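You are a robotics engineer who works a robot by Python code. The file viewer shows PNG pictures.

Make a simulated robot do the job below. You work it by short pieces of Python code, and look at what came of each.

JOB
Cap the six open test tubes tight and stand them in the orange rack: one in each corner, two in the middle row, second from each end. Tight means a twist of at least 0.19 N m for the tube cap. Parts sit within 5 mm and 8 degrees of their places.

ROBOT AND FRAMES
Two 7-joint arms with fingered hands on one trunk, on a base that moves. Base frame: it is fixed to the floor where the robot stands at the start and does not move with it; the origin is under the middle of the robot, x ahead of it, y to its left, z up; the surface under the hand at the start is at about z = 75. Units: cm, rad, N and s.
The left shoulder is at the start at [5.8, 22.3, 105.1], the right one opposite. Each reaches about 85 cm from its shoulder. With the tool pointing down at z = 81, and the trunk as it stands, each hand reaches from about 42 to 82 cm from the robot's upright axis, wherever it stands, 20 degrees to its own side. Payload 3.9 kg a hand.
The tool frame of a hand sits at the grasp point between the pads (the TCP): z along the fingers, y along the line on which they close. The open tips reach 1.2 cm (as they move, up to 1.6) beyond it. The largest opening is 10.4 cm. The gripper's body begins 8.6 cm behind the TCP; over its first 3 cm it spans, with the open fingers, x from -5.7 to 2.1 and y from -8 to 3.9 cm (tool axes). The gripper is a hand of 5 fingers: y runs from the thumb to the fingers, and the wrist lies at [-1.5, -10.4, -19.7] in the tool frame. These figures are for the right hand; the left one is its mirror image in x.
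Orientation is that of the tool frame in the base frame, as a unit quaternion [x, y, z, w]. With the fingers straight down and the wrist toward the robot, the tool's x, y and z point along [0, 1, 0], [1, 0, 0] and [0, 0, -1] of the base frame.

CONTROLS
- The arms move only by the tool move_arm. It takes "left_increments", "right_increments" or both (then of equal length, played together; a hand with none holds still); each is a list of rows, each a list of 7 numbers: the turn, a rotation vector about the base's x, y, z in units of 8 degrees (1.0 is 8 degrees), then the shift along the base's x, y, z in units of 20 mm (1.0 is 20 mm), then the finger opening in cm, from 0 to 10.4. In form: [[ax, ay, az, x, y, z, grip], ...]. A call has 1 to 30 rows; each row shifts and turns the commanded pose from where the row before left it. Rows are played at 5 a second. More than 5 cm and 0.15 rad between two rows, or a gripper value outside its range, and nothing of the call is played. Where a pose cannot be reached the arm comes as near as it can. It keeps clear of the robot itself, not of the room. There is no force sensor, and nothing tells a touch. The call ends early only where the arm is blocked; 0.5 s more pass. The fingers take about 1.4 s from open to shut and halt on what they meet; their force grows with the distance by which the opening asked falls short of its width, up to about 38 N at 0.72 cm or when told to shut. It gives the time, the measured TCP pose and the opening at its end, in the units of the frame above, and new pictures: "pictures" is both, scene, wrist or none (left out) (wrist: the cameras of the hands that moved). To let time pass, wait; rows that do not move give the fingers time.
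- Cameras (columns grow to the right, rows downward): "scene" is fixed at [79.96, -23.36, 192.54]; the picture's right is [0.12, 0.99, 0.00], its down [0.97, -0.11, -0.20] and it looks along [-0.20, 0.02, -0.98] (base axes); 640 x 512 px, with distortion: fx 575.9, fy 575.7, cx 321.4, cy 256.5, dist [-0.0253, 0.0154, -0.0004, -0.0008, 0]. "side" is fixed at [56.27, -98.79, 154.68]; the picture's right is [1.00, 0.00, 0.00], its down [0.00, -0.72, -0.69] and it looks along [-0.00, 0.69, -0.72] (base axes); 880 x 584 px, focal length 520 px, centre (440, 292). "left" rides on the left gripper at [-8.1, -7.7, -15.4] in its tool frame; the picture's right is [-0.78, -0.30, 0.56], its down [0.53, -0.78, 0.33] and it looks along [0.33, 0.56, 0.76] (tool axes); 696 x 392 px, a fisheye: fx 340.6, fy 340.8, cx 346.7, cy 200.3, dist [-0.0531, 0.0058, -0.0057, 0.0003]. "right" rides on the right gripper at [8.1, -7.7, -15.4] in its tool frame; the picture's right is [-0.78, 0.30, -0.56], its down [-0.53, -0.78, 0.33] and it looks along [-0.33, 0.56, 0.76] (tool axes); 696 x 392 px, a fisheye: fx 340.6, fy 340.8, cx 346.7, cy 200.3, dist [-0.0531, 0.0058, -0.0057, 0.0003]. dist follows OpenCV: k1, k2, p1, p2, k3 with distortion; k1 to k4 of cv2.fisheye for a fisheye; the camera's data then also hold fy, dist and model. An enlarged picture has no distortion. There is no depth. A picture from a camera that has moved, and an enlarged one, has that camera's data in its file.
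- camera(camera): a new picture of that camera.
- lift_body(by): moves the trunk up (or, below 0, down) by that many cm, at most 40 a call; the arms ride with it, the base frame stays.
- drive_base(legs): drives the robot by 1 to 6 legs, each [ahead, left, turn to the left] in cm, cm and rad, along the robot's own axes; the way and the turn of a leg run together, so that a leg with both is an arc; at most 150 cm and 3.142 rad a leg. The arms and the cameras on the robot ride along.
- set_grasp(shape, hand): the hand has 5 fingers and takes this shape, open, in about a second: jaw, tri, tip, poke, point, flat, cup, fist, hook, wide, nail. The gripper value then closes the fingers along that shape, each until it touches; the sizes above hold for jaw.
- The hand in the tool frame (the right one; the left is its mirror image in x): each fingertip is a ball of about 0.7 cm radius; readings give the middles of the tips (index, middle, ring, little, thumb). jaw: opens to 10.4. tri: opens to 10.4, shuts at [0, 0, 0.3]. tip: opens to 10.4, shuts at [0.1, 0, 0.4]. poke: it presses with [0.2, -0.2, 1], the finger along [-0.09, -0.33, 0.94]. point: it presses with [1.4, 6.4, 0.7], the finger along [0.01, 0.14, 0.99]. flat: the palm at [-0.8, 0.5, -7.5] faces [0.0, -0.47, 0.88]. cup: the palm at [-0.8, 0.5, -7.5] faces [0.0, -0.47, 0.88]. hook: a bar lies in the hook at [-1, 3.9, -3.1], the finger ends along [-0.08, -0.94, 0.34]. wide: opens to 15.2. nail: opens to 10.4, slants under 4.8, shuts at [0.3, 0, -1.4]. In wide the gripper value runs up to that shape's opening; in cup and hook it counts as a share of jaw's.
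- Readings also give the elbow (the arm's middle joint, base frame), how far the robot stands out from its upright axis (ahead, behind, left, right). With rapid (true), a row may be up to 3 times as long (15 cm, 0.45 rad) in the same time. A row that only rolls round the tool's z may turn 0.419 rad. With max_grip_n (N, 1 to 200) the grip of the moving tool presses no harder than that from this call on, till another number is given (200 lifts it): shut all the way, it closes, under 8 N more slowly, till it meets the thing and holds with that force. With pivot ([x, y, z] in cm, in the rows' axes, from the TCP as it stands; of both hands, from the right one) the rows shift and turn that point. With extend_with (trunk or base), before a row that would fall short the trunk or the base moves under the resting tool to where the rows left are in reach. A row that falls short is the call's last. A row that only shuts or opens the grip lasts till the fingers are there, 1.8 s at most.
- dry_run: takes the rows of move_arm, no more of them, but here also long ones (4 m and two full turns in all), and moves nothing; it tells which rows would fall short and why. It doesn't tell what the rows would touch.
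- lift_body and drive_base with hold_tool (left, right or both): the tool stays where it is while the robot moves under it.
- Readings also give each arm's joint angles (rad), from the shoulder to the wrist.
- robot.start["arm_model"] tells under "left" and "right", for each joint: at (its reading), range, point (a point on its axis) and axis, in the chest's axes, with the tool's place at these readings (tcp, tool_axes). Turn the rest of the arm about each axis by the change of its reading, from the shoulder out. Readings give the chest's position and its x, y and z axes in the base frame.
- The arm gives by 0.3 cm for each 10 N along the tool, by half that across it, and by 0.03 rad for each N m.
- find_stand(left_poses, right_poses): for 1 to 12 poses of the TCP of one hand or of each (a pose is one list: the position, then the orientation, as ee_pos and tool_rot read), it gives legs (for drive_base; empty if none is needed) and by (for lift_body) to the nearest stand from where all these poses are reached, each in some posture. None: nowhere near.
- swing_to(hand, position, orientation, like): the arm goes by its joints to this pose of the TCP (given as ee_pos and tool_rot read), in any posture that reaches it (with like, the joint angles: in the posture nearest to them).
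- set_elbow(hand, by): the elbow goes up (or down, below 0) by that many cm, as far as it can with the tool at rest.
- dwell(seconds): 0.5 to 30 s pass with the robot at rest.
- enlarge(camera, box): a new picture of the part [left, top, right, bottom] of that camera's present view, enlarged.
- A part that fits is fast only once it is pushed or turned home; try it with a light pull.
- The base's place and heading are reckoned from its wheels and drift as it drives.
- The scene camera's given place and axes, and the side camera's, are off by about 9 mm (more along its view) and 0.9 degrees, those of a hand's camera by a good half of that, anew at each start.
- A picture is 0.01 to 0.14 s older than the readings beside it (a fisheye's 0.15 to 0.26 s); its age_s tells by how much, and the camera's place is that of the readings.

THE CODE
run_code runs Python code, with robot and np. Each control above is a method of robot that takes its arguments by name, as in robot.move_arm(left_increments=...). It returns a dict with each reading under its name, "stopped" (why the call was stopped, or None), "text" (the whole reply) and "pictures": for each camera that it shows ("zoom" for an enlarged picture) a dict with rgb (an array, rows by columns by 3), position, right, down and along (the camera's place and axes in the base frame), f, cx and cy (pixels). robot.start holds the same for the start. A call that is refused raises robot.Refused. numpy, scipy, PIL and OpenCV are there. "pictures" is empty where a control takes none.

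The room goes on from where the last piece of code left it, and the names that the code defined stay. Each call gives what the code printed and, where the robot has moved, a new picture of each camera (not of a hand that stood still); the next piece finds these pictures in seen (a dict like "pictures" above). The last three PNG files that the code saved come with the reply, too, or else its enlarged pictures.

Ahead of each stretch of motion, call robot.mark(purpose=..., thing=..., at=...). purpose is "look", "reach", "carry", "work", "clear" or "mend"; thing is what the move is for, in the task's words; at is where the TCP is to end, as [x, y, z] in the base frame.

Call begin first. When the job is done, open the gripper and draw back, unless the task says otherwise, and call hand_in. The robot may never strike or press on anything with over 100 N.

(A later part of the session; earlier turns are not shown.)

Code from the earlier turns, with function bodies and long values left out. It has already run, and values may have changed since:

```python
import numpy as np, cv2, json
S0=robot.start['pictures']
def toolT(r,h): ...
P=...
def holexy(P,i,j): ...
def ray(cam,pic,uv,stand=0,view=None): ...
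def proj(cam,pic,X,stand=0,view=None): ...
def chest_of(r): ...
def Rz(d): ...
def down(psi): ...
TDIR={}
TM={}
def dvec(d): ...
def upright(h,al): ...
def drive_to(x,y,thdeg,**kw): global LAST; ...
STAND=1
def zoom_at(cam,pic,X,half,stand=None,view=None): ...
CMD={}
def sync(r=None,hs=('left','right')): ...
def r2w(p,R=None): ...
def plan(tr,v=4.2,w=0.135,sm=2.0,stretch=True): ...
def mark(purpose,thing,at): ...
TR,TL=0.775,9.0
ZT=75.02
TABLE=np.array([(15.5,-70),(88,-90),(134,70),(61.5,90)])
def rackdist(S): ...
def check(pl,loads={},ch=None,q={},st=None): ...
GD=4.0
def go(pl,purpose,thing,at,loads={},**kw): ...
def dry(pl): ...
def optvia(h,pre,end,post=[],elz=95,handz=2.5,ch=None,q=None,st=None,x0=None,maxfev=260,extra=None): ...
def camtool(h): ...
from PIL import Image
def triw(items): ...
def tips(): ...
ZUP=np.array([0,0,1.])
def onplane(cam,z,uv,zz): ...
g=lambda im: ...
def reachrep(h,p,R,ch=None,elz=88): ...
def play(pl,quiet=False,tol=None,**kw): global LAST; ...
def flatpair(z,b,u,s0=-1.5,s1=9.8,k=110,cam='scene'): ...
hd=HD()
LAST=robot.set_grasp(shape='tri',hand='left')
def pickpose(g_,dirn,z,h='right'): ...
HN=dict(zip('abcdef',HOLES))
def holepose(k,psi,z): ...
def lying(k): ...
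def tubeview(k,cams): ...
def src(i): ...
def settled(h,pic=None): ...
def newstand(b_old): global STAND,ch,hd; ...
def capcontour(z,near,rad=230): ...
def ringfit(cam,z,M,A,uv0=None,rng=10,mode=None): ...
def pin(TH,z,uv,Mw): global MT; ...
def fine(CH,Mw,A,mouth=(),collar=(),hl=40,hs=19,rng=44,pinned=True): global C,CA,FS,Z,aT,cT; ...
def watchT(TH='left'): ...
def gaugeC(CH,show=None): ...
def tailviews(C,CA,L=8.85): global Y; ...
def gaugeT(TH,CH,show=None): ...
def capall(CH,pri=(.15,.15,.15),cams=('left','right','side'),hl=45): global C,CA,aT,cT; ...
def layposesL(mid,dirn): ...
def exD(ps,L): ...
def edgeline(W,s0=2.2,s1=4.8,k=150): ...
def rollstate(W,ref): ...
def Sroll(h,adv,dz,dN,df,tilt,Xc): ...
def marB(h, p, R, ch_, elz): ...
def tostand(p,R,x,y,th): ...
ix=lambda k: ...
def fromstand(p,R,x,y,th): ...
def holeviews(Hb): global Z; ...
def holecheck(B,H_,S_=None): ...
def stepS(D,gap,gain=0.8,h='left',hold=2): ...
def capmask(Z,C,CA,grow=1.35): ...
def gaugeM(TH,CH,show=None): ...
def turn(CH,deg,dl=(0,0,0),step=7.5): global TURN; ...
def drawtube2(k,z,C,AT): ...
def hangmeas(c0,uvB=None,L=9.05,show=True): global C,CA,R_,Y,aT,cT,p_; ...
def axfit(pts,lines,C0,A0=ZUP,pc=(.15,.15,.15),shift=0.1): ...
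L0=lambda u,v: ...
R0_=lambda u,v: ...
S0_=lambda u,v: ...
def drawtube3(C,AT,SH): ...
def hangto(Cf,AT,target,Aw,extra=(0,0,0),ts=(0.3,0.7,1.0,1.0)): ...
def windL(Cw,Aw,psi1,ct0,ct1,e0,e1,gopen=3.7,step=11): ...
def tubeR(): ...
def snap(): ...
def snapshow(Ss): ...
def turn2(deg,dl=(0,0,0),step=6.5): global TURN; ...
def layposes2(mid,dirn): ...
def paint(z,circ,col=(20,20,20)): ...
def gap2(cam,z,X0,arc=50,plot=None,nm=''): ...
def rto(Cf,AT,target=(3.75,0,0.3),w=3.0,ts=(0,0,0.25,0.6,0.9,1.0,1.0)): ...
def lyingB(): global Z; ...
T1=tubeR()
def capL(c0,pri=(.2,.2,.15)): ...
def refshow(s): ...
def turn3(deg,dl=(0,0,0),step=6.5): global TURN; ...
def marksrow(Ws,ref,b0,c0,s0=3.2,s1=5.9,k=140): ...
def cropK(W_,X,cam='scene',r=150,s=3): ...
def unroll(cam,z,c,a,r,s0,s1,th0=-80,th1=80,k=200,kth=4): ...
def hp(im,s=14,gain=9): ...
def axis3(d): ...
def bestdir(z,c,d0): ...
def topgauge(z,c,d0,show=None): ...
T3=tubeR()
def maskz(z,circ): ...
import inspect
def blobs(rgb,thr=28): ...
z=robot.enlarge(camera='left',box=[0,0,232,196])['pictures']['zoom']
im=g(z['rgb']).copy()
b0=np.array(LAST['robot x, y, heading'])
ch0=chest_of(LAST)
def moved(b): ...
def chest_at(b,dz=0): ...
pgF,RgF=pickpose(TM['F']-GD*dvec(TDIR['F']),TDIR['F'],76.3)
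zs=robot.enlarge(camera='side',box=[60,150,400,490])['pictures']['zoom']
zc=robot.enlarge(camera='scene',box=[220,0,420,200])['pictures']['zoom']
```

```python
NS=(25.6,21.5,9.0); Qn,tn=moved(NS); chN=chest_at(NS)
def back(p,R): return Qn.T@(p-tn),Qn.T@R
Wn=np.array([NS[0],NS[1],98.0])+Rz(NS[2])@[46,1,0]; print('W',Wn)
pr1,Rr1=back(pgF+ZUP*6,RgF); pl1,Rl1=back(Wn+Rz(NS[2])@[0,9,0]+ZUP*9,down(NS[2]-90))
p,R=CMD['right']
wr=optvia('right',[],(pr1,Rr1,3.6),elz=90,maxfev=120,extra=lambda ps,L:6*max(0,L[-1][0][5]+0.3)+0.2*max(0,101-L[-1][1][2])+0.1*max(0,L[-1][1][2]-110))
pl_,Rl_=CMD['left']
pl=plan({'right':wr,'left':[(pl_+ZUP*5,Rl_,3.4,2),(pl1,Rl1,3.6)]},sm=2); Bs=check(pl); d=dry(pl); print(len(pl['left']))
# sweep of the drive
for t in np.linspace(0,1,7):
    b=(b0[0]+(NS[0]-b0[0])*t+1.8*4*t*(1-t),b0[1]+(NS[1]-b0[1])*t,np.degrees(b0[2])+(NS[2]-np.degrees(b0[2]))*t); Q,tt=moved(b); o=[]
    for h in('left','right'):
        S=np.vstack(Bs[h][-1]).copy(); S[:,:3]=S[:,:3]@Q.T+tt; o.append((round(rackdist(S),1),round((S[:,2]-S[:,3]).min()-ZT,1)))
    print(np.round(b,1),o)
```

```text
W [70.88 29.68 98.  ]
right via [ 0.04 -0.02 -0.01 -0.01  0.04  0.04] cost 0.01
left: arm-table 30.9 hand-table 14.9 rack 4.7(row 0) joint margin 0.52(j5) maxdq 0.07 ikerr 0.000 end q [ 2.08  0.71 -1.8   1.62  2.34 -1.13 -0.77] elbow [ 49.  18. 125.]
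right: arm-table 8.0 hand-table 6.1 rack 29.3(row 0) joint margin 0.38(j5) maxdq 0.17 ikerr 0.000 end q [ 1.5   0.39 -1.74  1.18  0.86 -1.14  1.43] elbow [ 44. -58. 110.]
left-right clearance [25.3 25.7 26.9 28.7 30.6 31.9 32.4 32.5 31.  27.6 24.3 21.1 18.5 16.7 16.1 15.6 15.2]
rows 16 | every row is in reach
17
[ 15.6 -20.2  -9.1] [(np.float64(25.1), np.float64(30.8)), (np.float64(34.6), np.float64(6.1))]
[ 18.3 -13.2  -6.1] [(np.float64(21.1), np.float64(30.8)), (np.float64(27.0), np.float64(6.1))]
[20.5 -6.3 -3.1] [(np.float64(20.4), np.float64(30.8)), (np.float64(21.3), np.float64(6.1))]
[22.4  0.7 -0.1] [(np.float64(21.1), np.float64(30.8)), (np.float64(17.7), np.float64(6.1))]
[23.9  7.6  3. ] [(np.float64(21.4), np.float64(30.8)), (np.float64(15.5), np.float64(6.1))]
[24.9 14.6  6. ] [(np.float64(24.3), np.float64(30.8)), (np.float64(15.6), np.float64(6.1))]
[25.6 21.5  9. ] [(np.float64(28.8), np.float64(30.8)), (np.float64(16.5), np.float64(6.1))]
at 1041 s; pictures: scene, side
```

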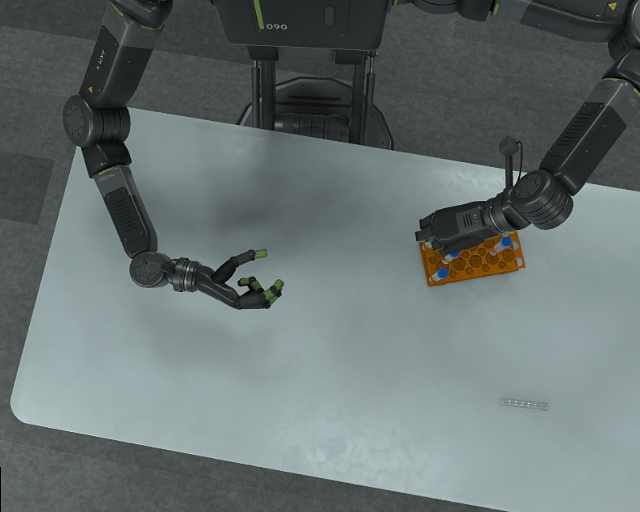

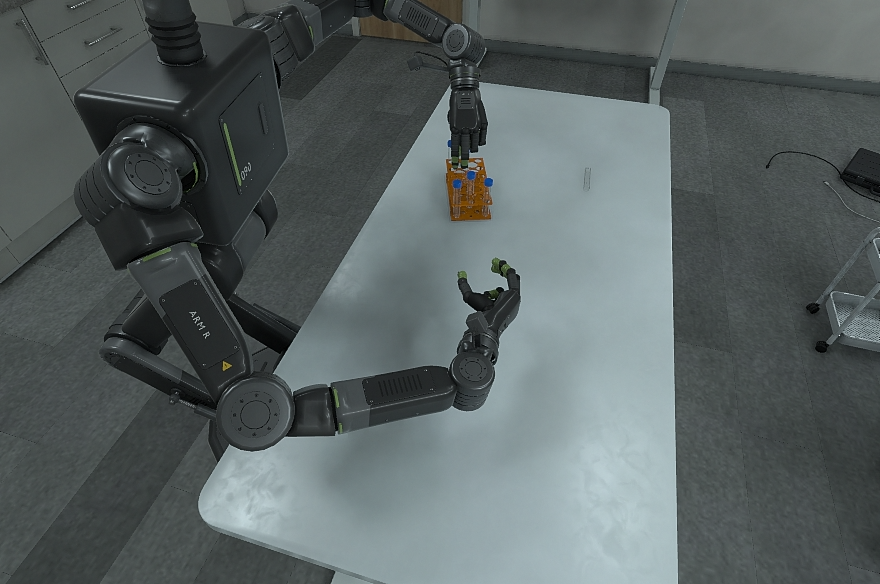

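```python
tubeview('F',('scene','side')); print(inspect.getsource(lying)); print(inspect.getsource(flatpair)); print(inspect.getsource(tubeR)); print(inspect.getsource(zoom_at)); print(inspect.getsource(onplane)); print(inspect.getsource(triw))
m,b,u=lying('F'); ZF={'scene':zoom_at('scene',S0['scene'],(m+b)/2,20),'side':zoom_at('side',S0['side'],(m+b)/2,16)}
Image.fromarray(np.hstack([cv2.resize(g(ZF['scene']['rgb']),(730,584)),g(ZF['side']['rgb'])])).save('b.png')
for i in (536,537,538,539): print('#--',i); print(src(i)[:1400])
```

```text
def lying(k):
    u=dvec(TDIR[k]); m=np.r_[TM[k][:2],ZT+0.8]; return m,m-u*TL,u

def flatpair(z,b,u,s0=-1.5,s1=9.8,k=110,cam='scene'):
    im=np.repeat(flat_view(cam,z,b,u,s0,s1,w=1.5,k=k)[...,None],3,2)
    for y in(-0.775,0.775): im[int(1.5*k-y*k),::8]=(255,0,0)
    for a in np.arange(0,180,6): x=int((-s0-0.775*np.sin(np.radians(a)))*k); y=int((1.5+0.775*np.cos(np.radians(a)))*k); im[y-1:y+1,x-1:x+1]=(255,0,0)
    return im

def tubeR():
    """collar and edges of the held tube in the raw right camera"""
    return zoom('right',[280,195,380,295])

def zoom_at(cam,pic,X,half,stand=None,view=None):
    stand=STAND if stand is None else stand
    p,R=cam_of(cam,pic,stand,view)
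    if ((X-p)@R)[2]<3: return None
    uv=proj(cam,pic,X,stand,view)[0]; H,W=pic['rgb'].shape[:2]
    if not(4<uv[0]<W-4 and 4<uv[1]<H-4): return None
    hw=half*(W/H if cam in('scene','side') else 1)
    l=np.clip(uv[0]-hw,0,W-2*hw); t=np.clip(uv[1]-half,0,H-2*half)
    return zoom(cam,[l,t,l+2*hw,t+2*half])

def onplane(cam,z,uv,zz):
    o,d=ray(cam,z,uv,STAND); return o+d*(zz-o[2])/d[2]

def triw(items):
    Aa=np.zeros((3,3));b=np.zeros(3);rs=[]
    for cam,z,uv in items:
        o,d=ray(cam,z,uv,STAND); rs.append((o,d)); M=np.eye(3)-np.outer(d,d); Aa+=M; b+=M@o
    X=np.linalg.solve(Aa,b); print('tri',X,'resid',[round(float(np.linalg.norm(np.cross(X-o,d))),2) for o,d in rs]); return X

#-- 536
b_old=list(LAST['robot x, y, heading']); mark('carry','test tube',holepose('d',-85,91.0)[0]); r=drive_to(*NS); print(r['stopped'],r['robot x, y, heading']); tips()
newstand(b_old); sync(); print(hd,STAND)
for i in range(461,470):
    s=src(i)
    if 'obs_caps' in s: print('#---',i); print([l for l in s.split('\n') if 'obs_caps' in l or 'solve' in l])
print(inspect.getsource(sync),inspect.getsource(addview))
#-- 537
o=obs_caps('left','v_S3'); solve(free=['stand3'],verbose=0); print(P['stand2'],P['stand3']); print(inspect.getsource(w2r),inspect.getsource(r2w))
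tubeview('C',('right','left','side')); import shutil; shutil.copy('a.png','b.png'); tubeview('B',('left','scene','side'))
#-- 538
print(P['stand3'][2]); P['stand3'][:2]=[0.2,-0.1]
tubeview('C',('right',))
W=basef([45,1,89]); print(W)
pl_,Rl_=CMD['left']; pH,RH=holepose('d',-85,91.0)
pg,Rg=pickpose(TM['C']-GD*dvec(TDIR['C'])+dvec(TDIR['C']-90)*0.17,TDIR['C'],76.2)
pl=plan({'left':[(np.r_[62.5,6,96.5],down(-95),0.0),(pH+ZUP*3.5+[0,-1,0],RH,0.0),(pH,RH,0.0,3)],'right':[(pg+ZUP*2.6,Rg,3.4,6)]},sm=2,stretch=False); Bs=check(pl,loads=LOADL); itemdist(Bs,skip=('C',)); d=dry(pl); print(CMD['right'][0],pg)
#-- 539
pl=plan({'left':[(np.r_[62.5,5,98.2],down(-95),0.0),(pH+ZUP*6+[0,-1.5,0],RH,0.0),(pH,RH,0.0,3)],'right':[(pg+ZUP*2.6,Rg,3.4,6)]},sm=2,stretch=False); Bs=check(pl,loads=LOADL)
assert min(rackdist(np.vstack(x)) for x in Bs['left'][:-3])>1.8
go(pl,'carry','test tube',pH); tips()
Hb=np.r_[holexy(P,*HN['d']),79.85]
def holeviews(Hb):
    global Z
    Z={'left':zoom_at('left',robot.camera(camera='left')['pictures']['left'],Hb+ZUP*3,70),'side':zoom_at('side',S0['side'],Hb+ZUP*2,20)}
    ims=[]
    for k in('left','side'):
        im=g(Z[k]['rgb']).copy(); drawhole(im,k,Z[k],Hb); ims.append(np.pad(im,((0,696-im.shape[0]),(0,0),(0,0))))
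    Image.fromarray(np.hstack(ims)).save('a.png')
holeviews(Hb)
at 1041 s; pictures: a.png, b.png
```

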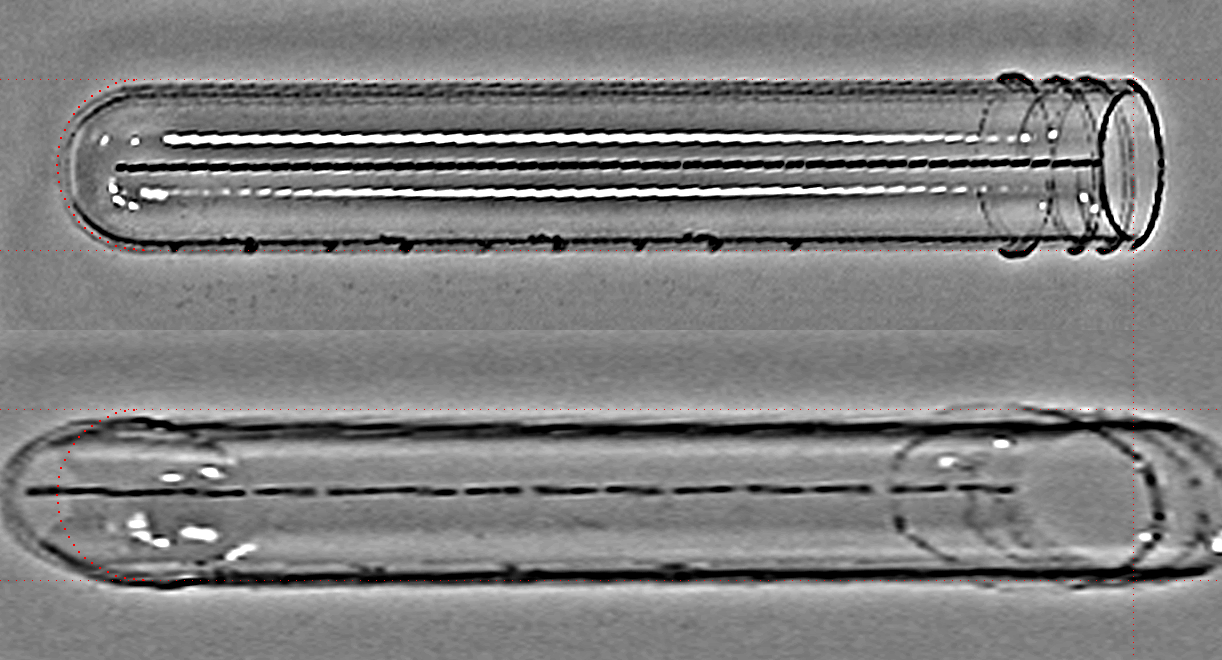

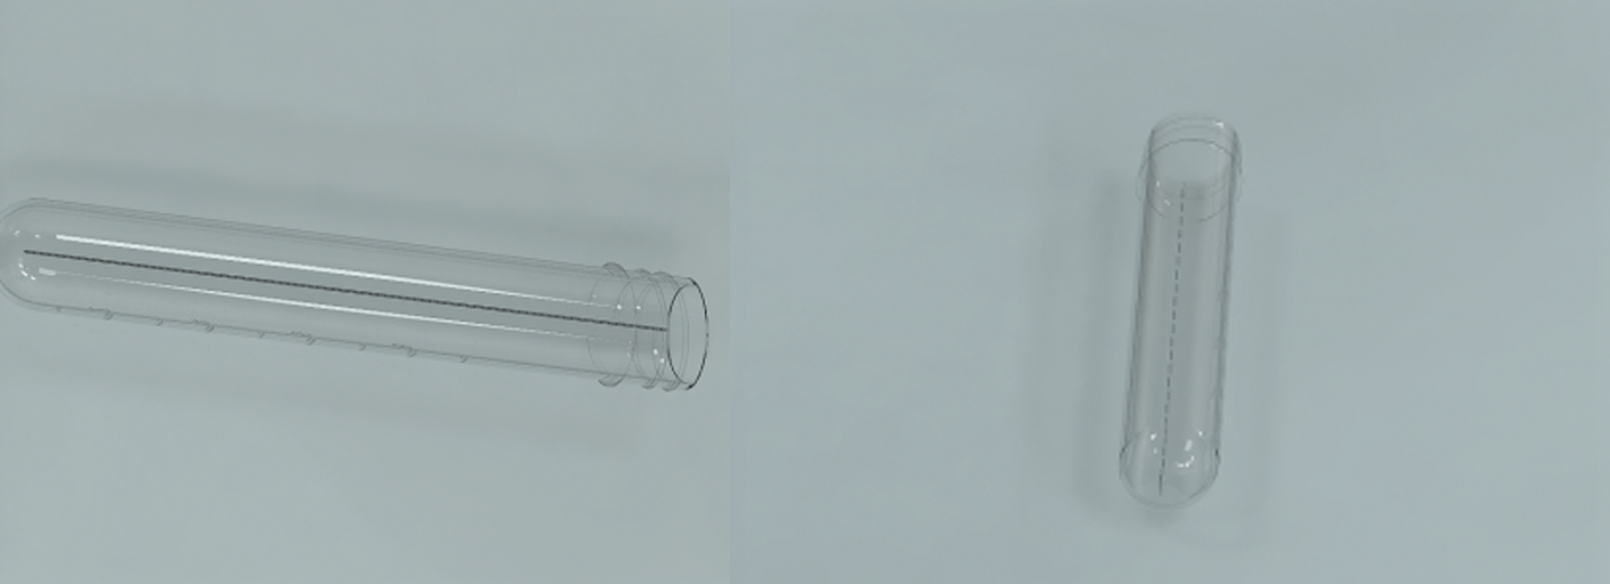

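```python
go(pl,'reach','test tube',pr1); tips(); print(LAST['right_elbow'],LAST['left_elbow'],LAST['right_joint angles'],LAST['left_joint angles'],LAST['chest position'])
assert LAST['right_elbow'][2]>99 and LAST['left_elbow'][2]>99 and LAST['stopped'] is None
b_old=list(LAST['robot x, y, heading']); mark('reach','test tube',pgF+ZUP*6); r=drive_to(*NS); print(r['stopped'],r['robot x, y, heading']); tips()
newstand(b_old); sync(); print(hd,STAND,CMD['right'][0],pgF)
tubeview('F',('right','left'))
```

```text
rows 16 | every row is in reach
right t=1045.8 pos [ 78.22 -46.14  82.24] err [-0.02 -0.08 -0.06] rot err [-0.  0. -0.] grip 3.76
left t=1045.8 pos [ 62.58 -17.57 107.31] err [-0.01 -0.01  0.31] rot err [-0.01 -0.01 -0.  ] grip 3.68
left w 3.68 [[-0.88, 2.49, 0.4], [0.9, 2.63, 0.31], [0.11, -2.54, 0.35]]
right w 3.76 [[0.88, 2.42, 0.43], [-0.9, 2.6, 0.38], [0.01, -2.65, 0.32]]
[43.38, -58.08, 108.36] [48.55, 17.72, 124.98] [1.475, 0.401, -1.684, 1.199, 0.82, -1.173, 1.415] [2.1, 0.721, -1.813, 1.634, 2.351, -1.126, -0.78] [14.9, -19.73, 114.25]
None [25.6, 21.59, 0.164]
left w 3.67 [[-0.88, 2.49, 0.4], [0.9, 2.63, 0.31], [0.11, -2.54, 0.35]]
right w 3.76 [[0.88, 2.42, 0.43], [-0.9, 2.6, 0.38], [0.01, -2.65, 0.32]]
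left cmd-read [-0.07 -0.09 -0.24]
right cmd-read [0.03 0.01 0.25]
9.396507840145501 4 [93.2  16.9  82.05] [93.2  16.35 76.3 ]
at 1049 s; pictures: scene, right, left, side, a.png
```

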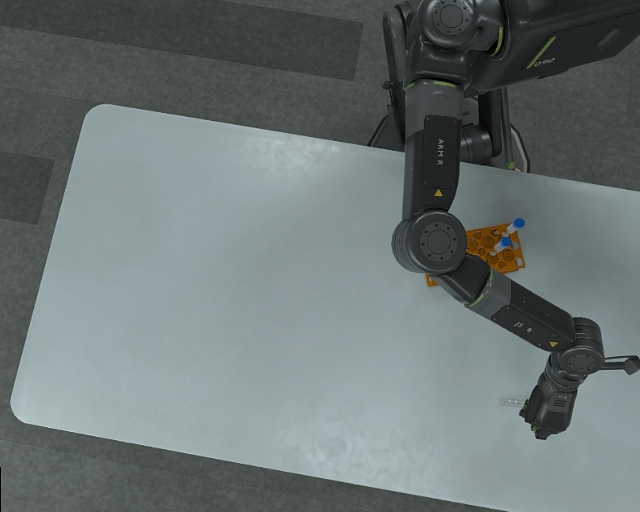

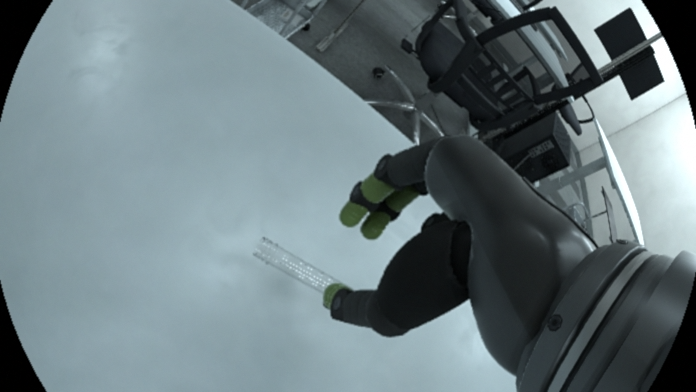

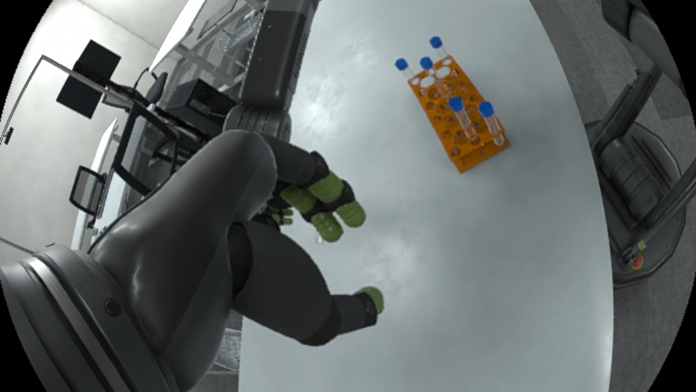

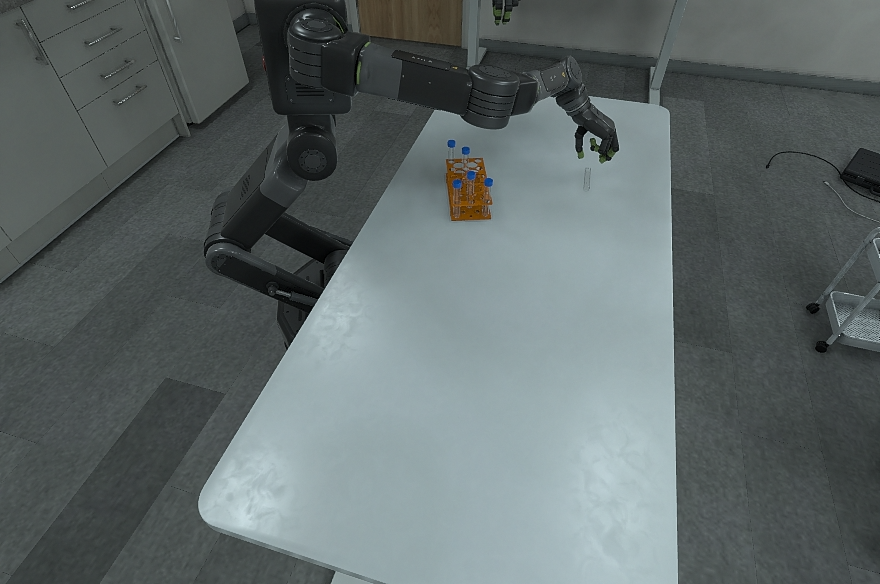

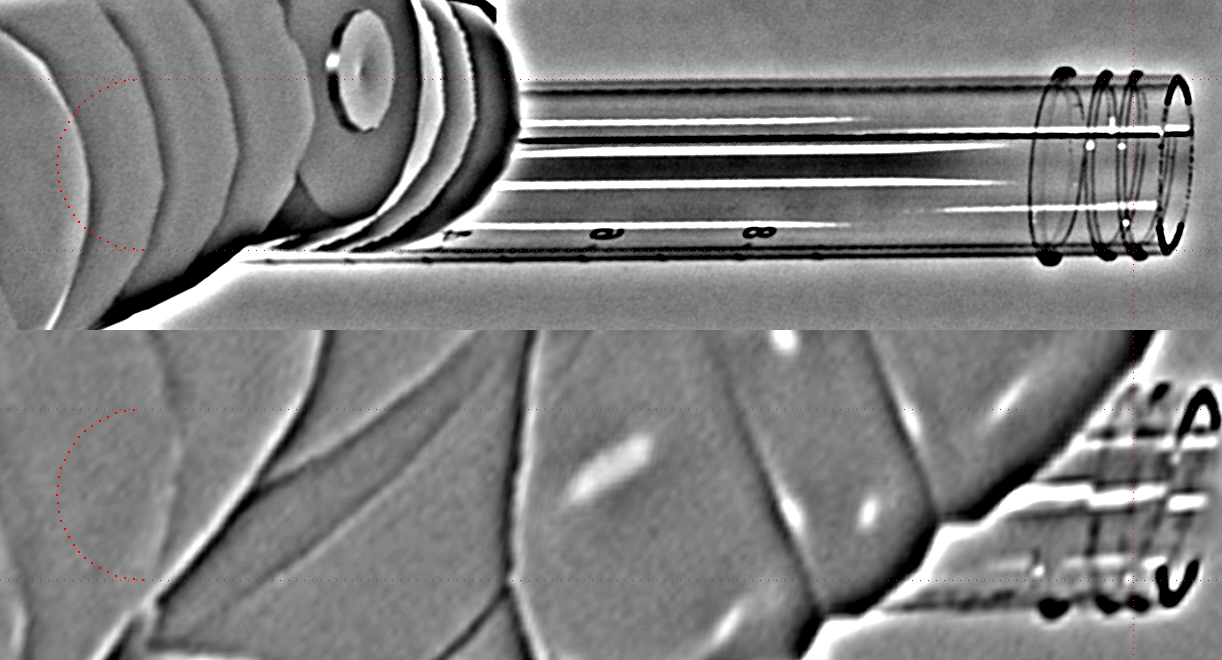

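```python
for cam,(w,h) in(('scene',(640,512)),('side',(880,584))):
    for i in range(4):
        for j in range(4):
            box=[int(i*w/4),int(j*h/4),int((i+1)*w/4),int((j+1)*h/4)]; z=robot.enlarge(camera=cam,box=box)['pictures']['zoom']; b=blobs(z['rgb'])
            if b: print(cam,[(int(box[0]+c[0]/4),int(box[1]+c[1]/4),int(a)) for c,a in b][:8])
def capblob(cam,pic,X,half):
    z=zoom_at(cam,pic,X,half); u=proj(cam,z,X,STAND)[0]; bs=[(c,a) for c,a in blobs(z['rgb'],40) if a>300]
    a=z['rgb'].astype(int); m=((a[...,2]-a[...,0]>40)&(a[...,2]-a[...,1]>18)).astype(np.uint8); n,lab,st,ce=cv2.connectedComponentsWithStats(m)
    i=min([i for i in range(1,n) if st[i,4]>300],key=lambda i:np.linalg.norm(ce[i]-u)); return z,ce[i],st[i,4]
picL=robot.camera(camera='left')['pictures']['left']
for k in 'abcde':
    X=np.r_[holexy(P,*HN[k]),85.03]; o=[]
    for cam,pic,hf in(('left',picL,30),('side',S0['side'],14),('scene',S0['scene'],16)):
        if cam=='scene' and k in 'abc': continue
        z,uv,a=capblob(cam,pic,X,hf); o.append((cam,(onplane(cam,z,uv,85.03)-X)[:2].round(2)))
    print(k,X,o)
print(P['stand4'])
```

```text
scene [(518, 223, 1617), (505, 241, 1523)]
side [(451, 142, 813)]
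side [(451, 146, 199), (465, 150, 1038), (471, 175, 1090), (488, 182, 1143), (457, 183, 1112)]
a [59.09  0.25 85.03] [('left', array([0.12, 0.54])), ('side', array([-0.11,  0.09]))]
b [65.92  0.73 85.03] [('left', array([0.42, 0.74])), ('side', array([0.2 , 0.24]))]
c [62.27  3.91 85.03] [('left', array([0.22, 0.32])), ('side', array([ 0.01, -0.16]))]
d [61.55 14.16 85.03] [('left', array([-0.06,  0.51])), ('side', array([-0.22,  0.01])), ('scene', array([-0.2,  0.1]))]
e [57.9  17.34 85.03] [('left', array([0.12, 0.49])), ('side', array([-0.02,  0.03])), ('scene', array([0.  , 0.11]))]
[ 0.2 -0.1  0. ]
at 1049 s; pictures: 4017_zoom.png, 4018_zoom.png, 4019_zoom.png
```

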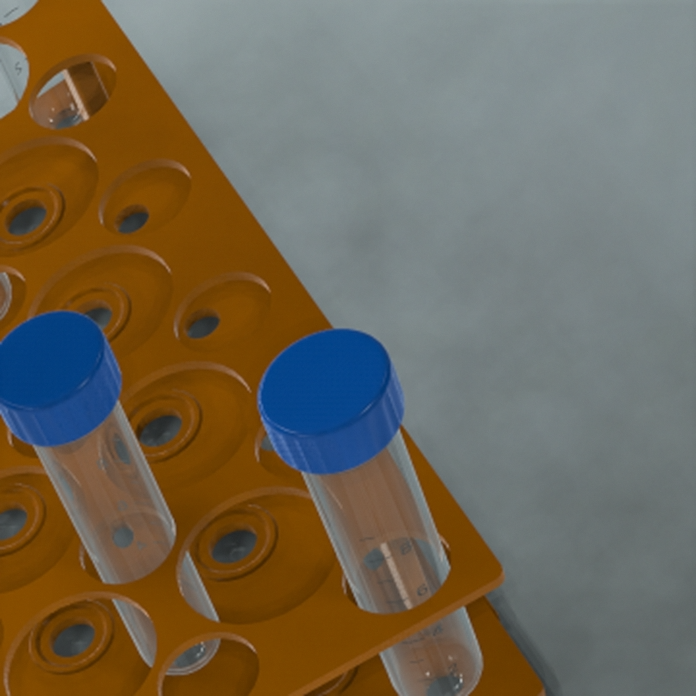

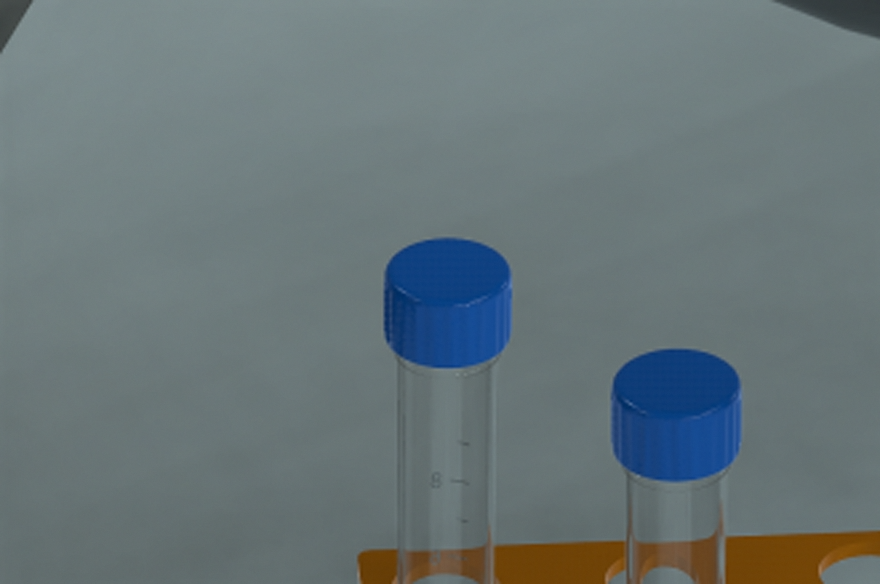

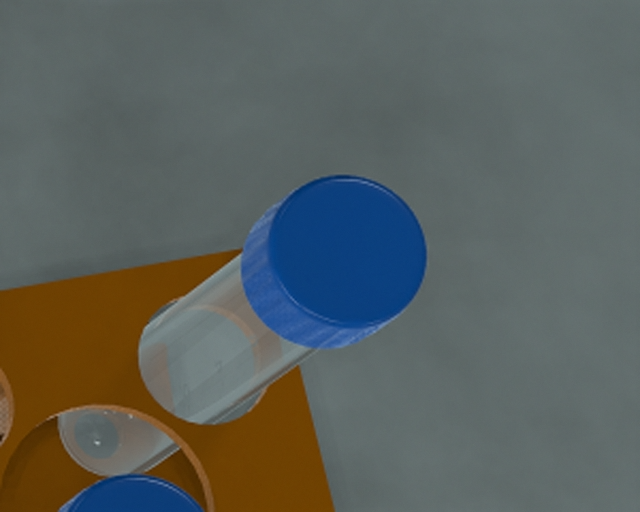

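```python
P['stand4'][:2]+=[-0.13,-0.41]
pg,Rg=pickpose(TM['F']-(GD+0.1)*dvec(TDIR['F'])+dvec(TDIR['F']-90)*0.03,TDIR['F'],76.3); print(pg,CMD['right'][0])
pl=plan({'right':[(pg+ZUP*2.0,Rg,3.3,3),(pg+ZUP*0.5,Rg,3.1,2),(pg,Rg,3.0,2)]},sm=1.3); Bs=check(pl); go(pl,'reach','test tube',pg); tips()
p_,R_=settled('right'); m,b,u=lying('F'); print(p_,R_.T@(m-u*GD-p_))
tubeview('F',('right',))
zs=zoom_at('side',S0['side'],m-u*GD,18); Image.fromarray(np.hstack([g(tubeR()['rgb'])[56:640],g(zs['rgb'])])).save('b.png')
```

```text
[93.34 16.65 76.3 ] [93.2  16.9  82.05]
right: arm-table 16.3 hand-table 0.1 rack 12.1(row 9) joint margin 0.76(j2) maxdq 0.02 ikerr 0.000 end q [ 1.38  0.36 -1.71  1.09  0.76 -1.07  1.45] elbow [ 64.  -4. 106.]
left-right clearance [15.4 15.6 16.1 16.7 17.3 17.7 18.  18.1 18.2 18.3]
rows 9 | every row is in reach
right t=1051.2 pos [93.25 16.73 76.49] err [-0.09  0.08  0.19] rot err [-0.  0.  0.] grip 3.06
left w 3.67 [[-0.88, 2.49, 0.4], [0.9, 2.63, 0.31], [0.11, -2.54, 0.35]]
right w 3.06 [[0.93, 2.17, 0.36], [-0.84, 2.22, 0.36], [0.0, -2.28, 0.29]]
[93.43 16.   76.58] [ 0.3  -0.33  0.75]
at 1051 s; pictures: scene, right, side, a.png, b.png
```

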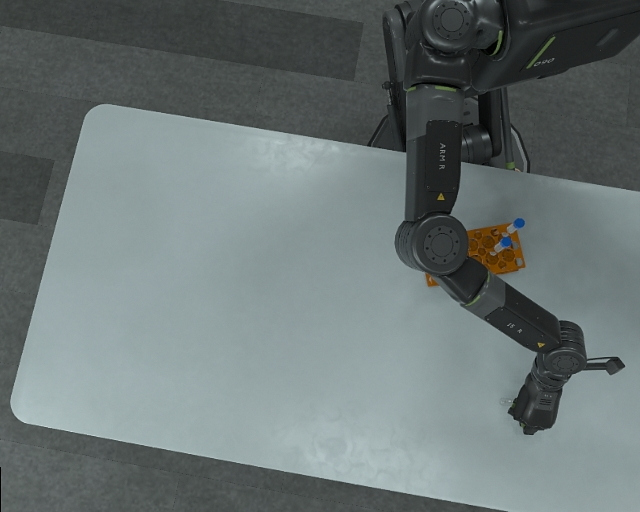

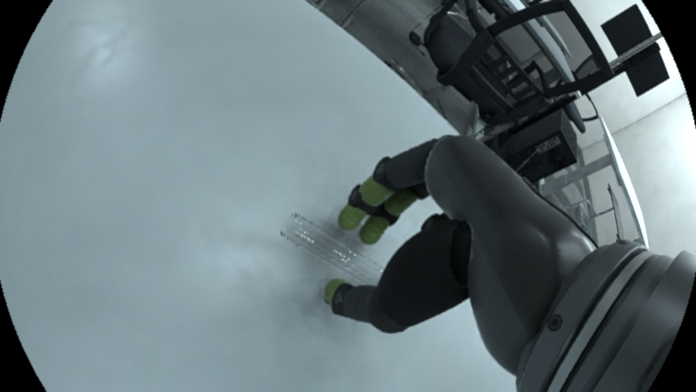

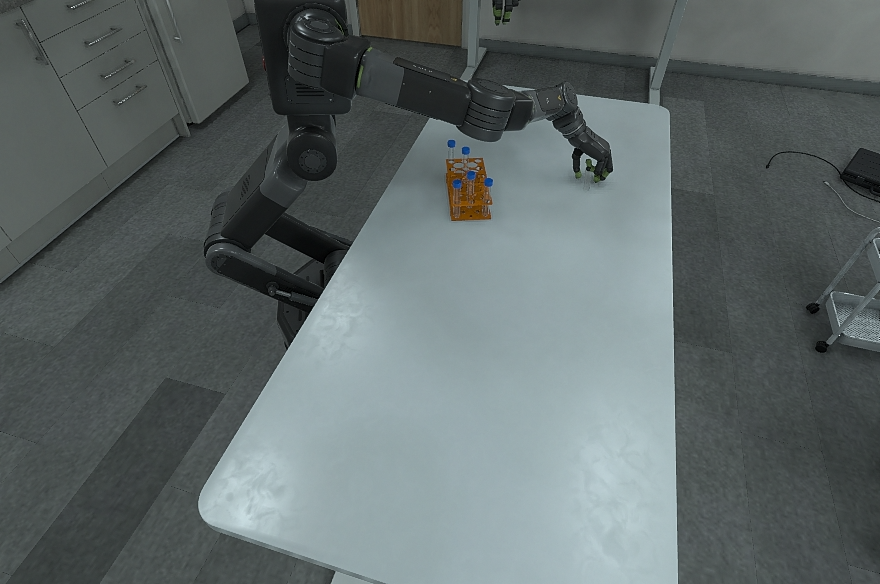

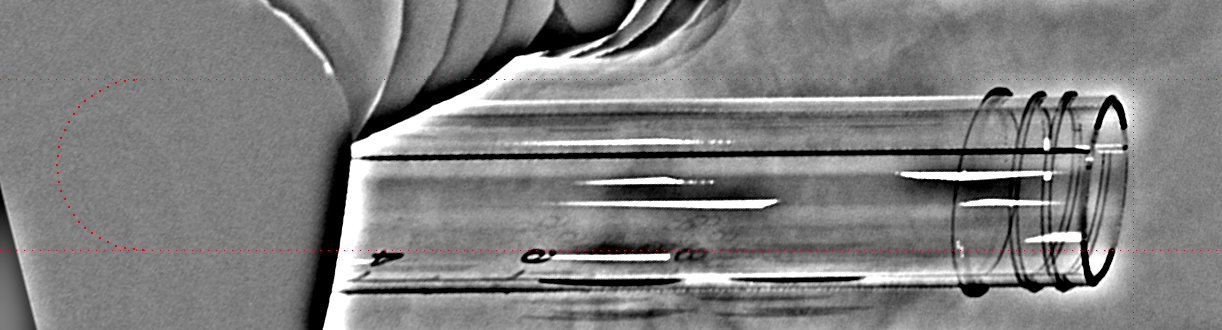

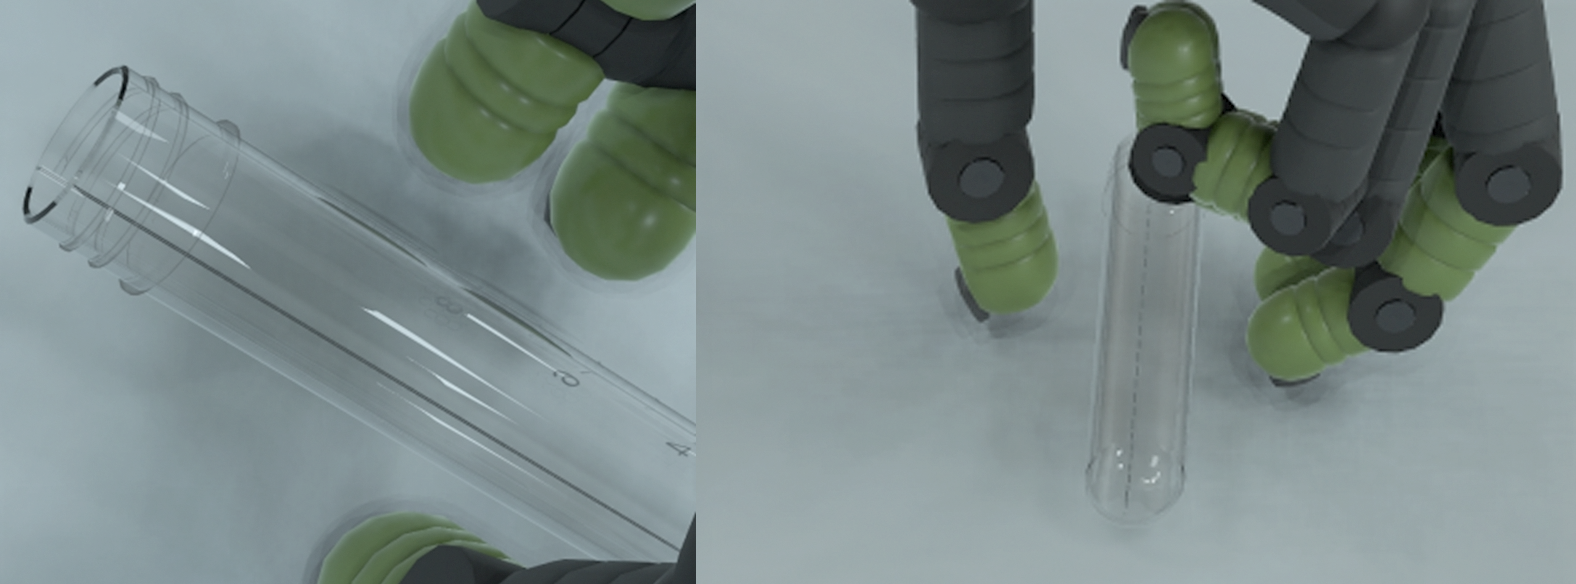

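```python
zr=tubeR(); ft=np.array(LAST['right_fingertips']); pR,RR=r2w(*toolT(LAST,'right')); print('reading',pR,'settled',p_)
im=g(zs['rgb']).copy()
for t_ in ft[[0,1,4]]:
    uv=proj('side',zs,np.array([pR+RR@t_]),STAND)[0]; cv2.circle(im,tuple(np.round(uv).astype(int)),45,(255,0,0),1); print(uv)
for s_ in(0,TL):
    uv=proj('side',zs,np.array([m-u*s_]),STAND)[0]; cv2.circle(im,tuple(np.round(uv).astype(int)),48,(255,255,0),1); print(uv)
pc,Rc=camtool('right'); o,d=ray('right',zr,(76,144+56),STAND); dt=R_.T@d; ot=R_.T@(o-p_)
for zz in(0.2,0.4,0.6,0.8): print(zz,(ot+dt*(zz-ot[2])/dt[2]).round(2))
Image.fromarray(im).save('a.png'); Image.fromarray(np.hstack([g(T1['rgb']),g(zr['rgb'])])).save('b.png')
for k_ in range(3): print(settled('right')[0])
```

```text
reading [93.26 16.3  76.49] settled [93.43 16.   76.58]
[596.94 268.85]
[597.02 330.87]
[315.42 265.12]
[460.2  163.15]
[434.35 477.04]
0.2 [ 4.16 -0.36  0.2 ]
0.4 [ 4.11 -0.26  0.4 ]
0.6 [ 4.06 -0.16  0.6 ]
0.8 [ 4.   -0.06  0.8 ]
[93.43 16.   76.58]
[93.43 16.   76.58]
[93.43 16.   76.58]
at 1051 s; pictures: a.png, b.png
```

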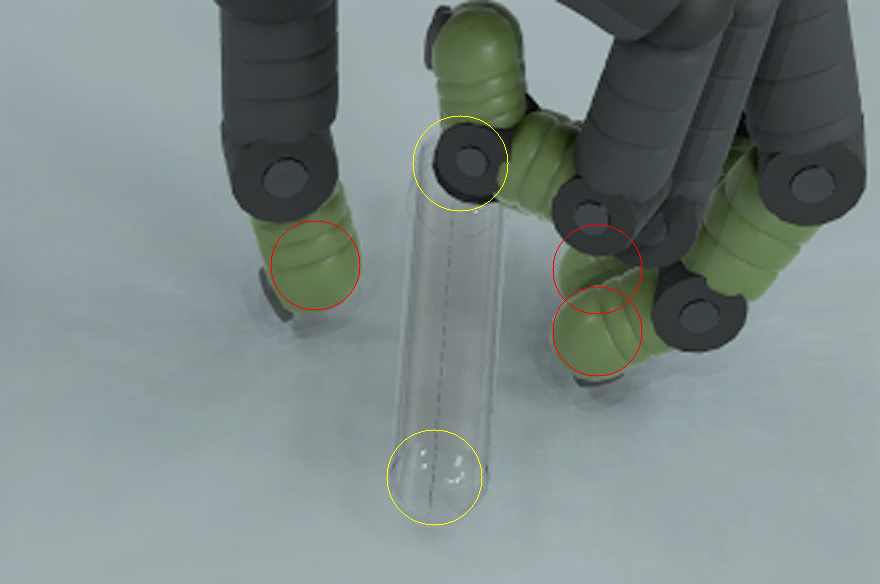

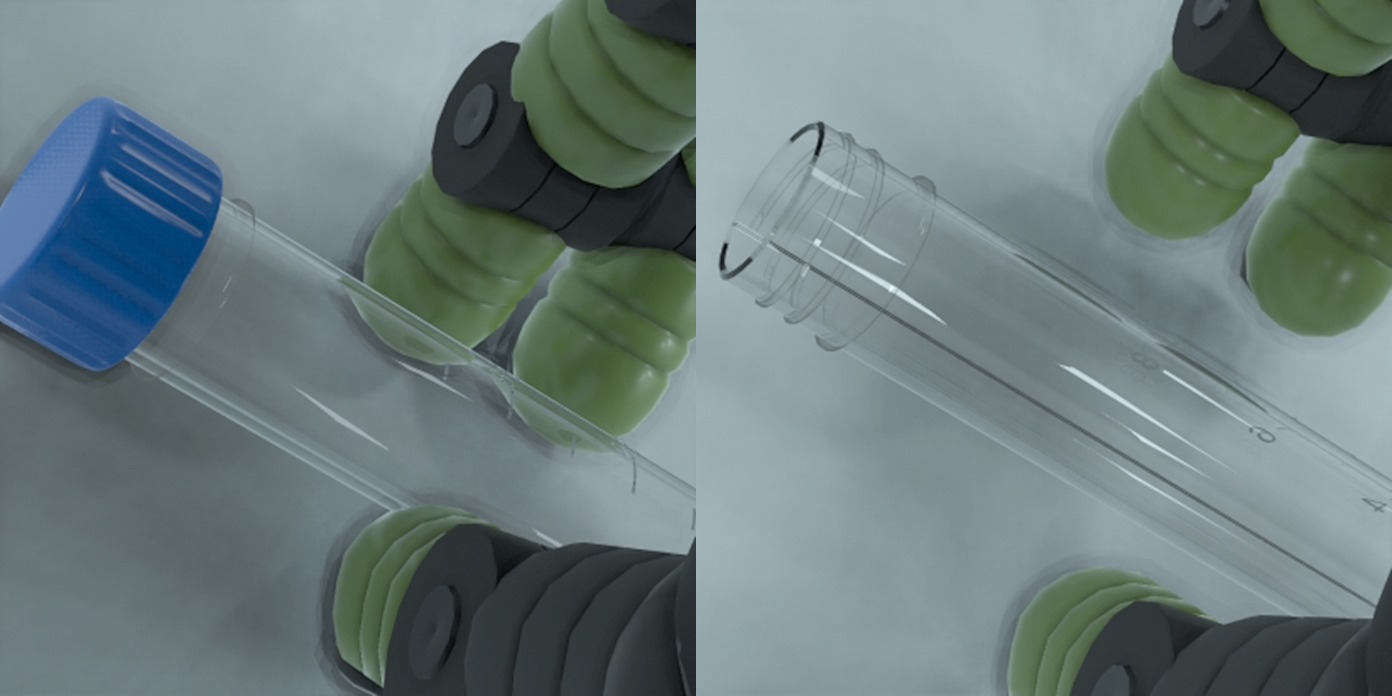

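```python
p,R=CMD['right']; q=p+R@np.array([0,-0.03,0])-ZUP*0.24
mark('reach','test tube',q); play({'right':[(p,R,3.0),(q,R,2.7),(q,R,2.5),(q,R,0.0)]},max_grip_n=8); tips(); p_,R_=settled('right'); print(p_)
TF=tubeR(); Image.fromarray(np.hstack([g(T3['rgb']),g(TF['rgb'])])).save('a.png')
zs=zoom_at('side',S0['side'],m-u*GD,18); Image.fromarray(g(zs['rgb'])).save('b.png')
```

```text
right t=1052.9 pos [93.42 16.52 76.27] err [ 0.11 -0.14  0.21] rot err [-0.  0.  0.] grip 1.85
left w 3.67 [[-0.88, 2.49, 0.4], [0.9, 2.63, 0.31], [0.11, -2.54, 0.35]]
right w 1.85 [[0.81, 1.54, 0.37], [-0.91, 1.48, 0.23], [0.1, -1.2, 0.23]]
[93.36 16.18 76.16]
at 1053 s; pictures: scene, right, side, a.png, b.png
```

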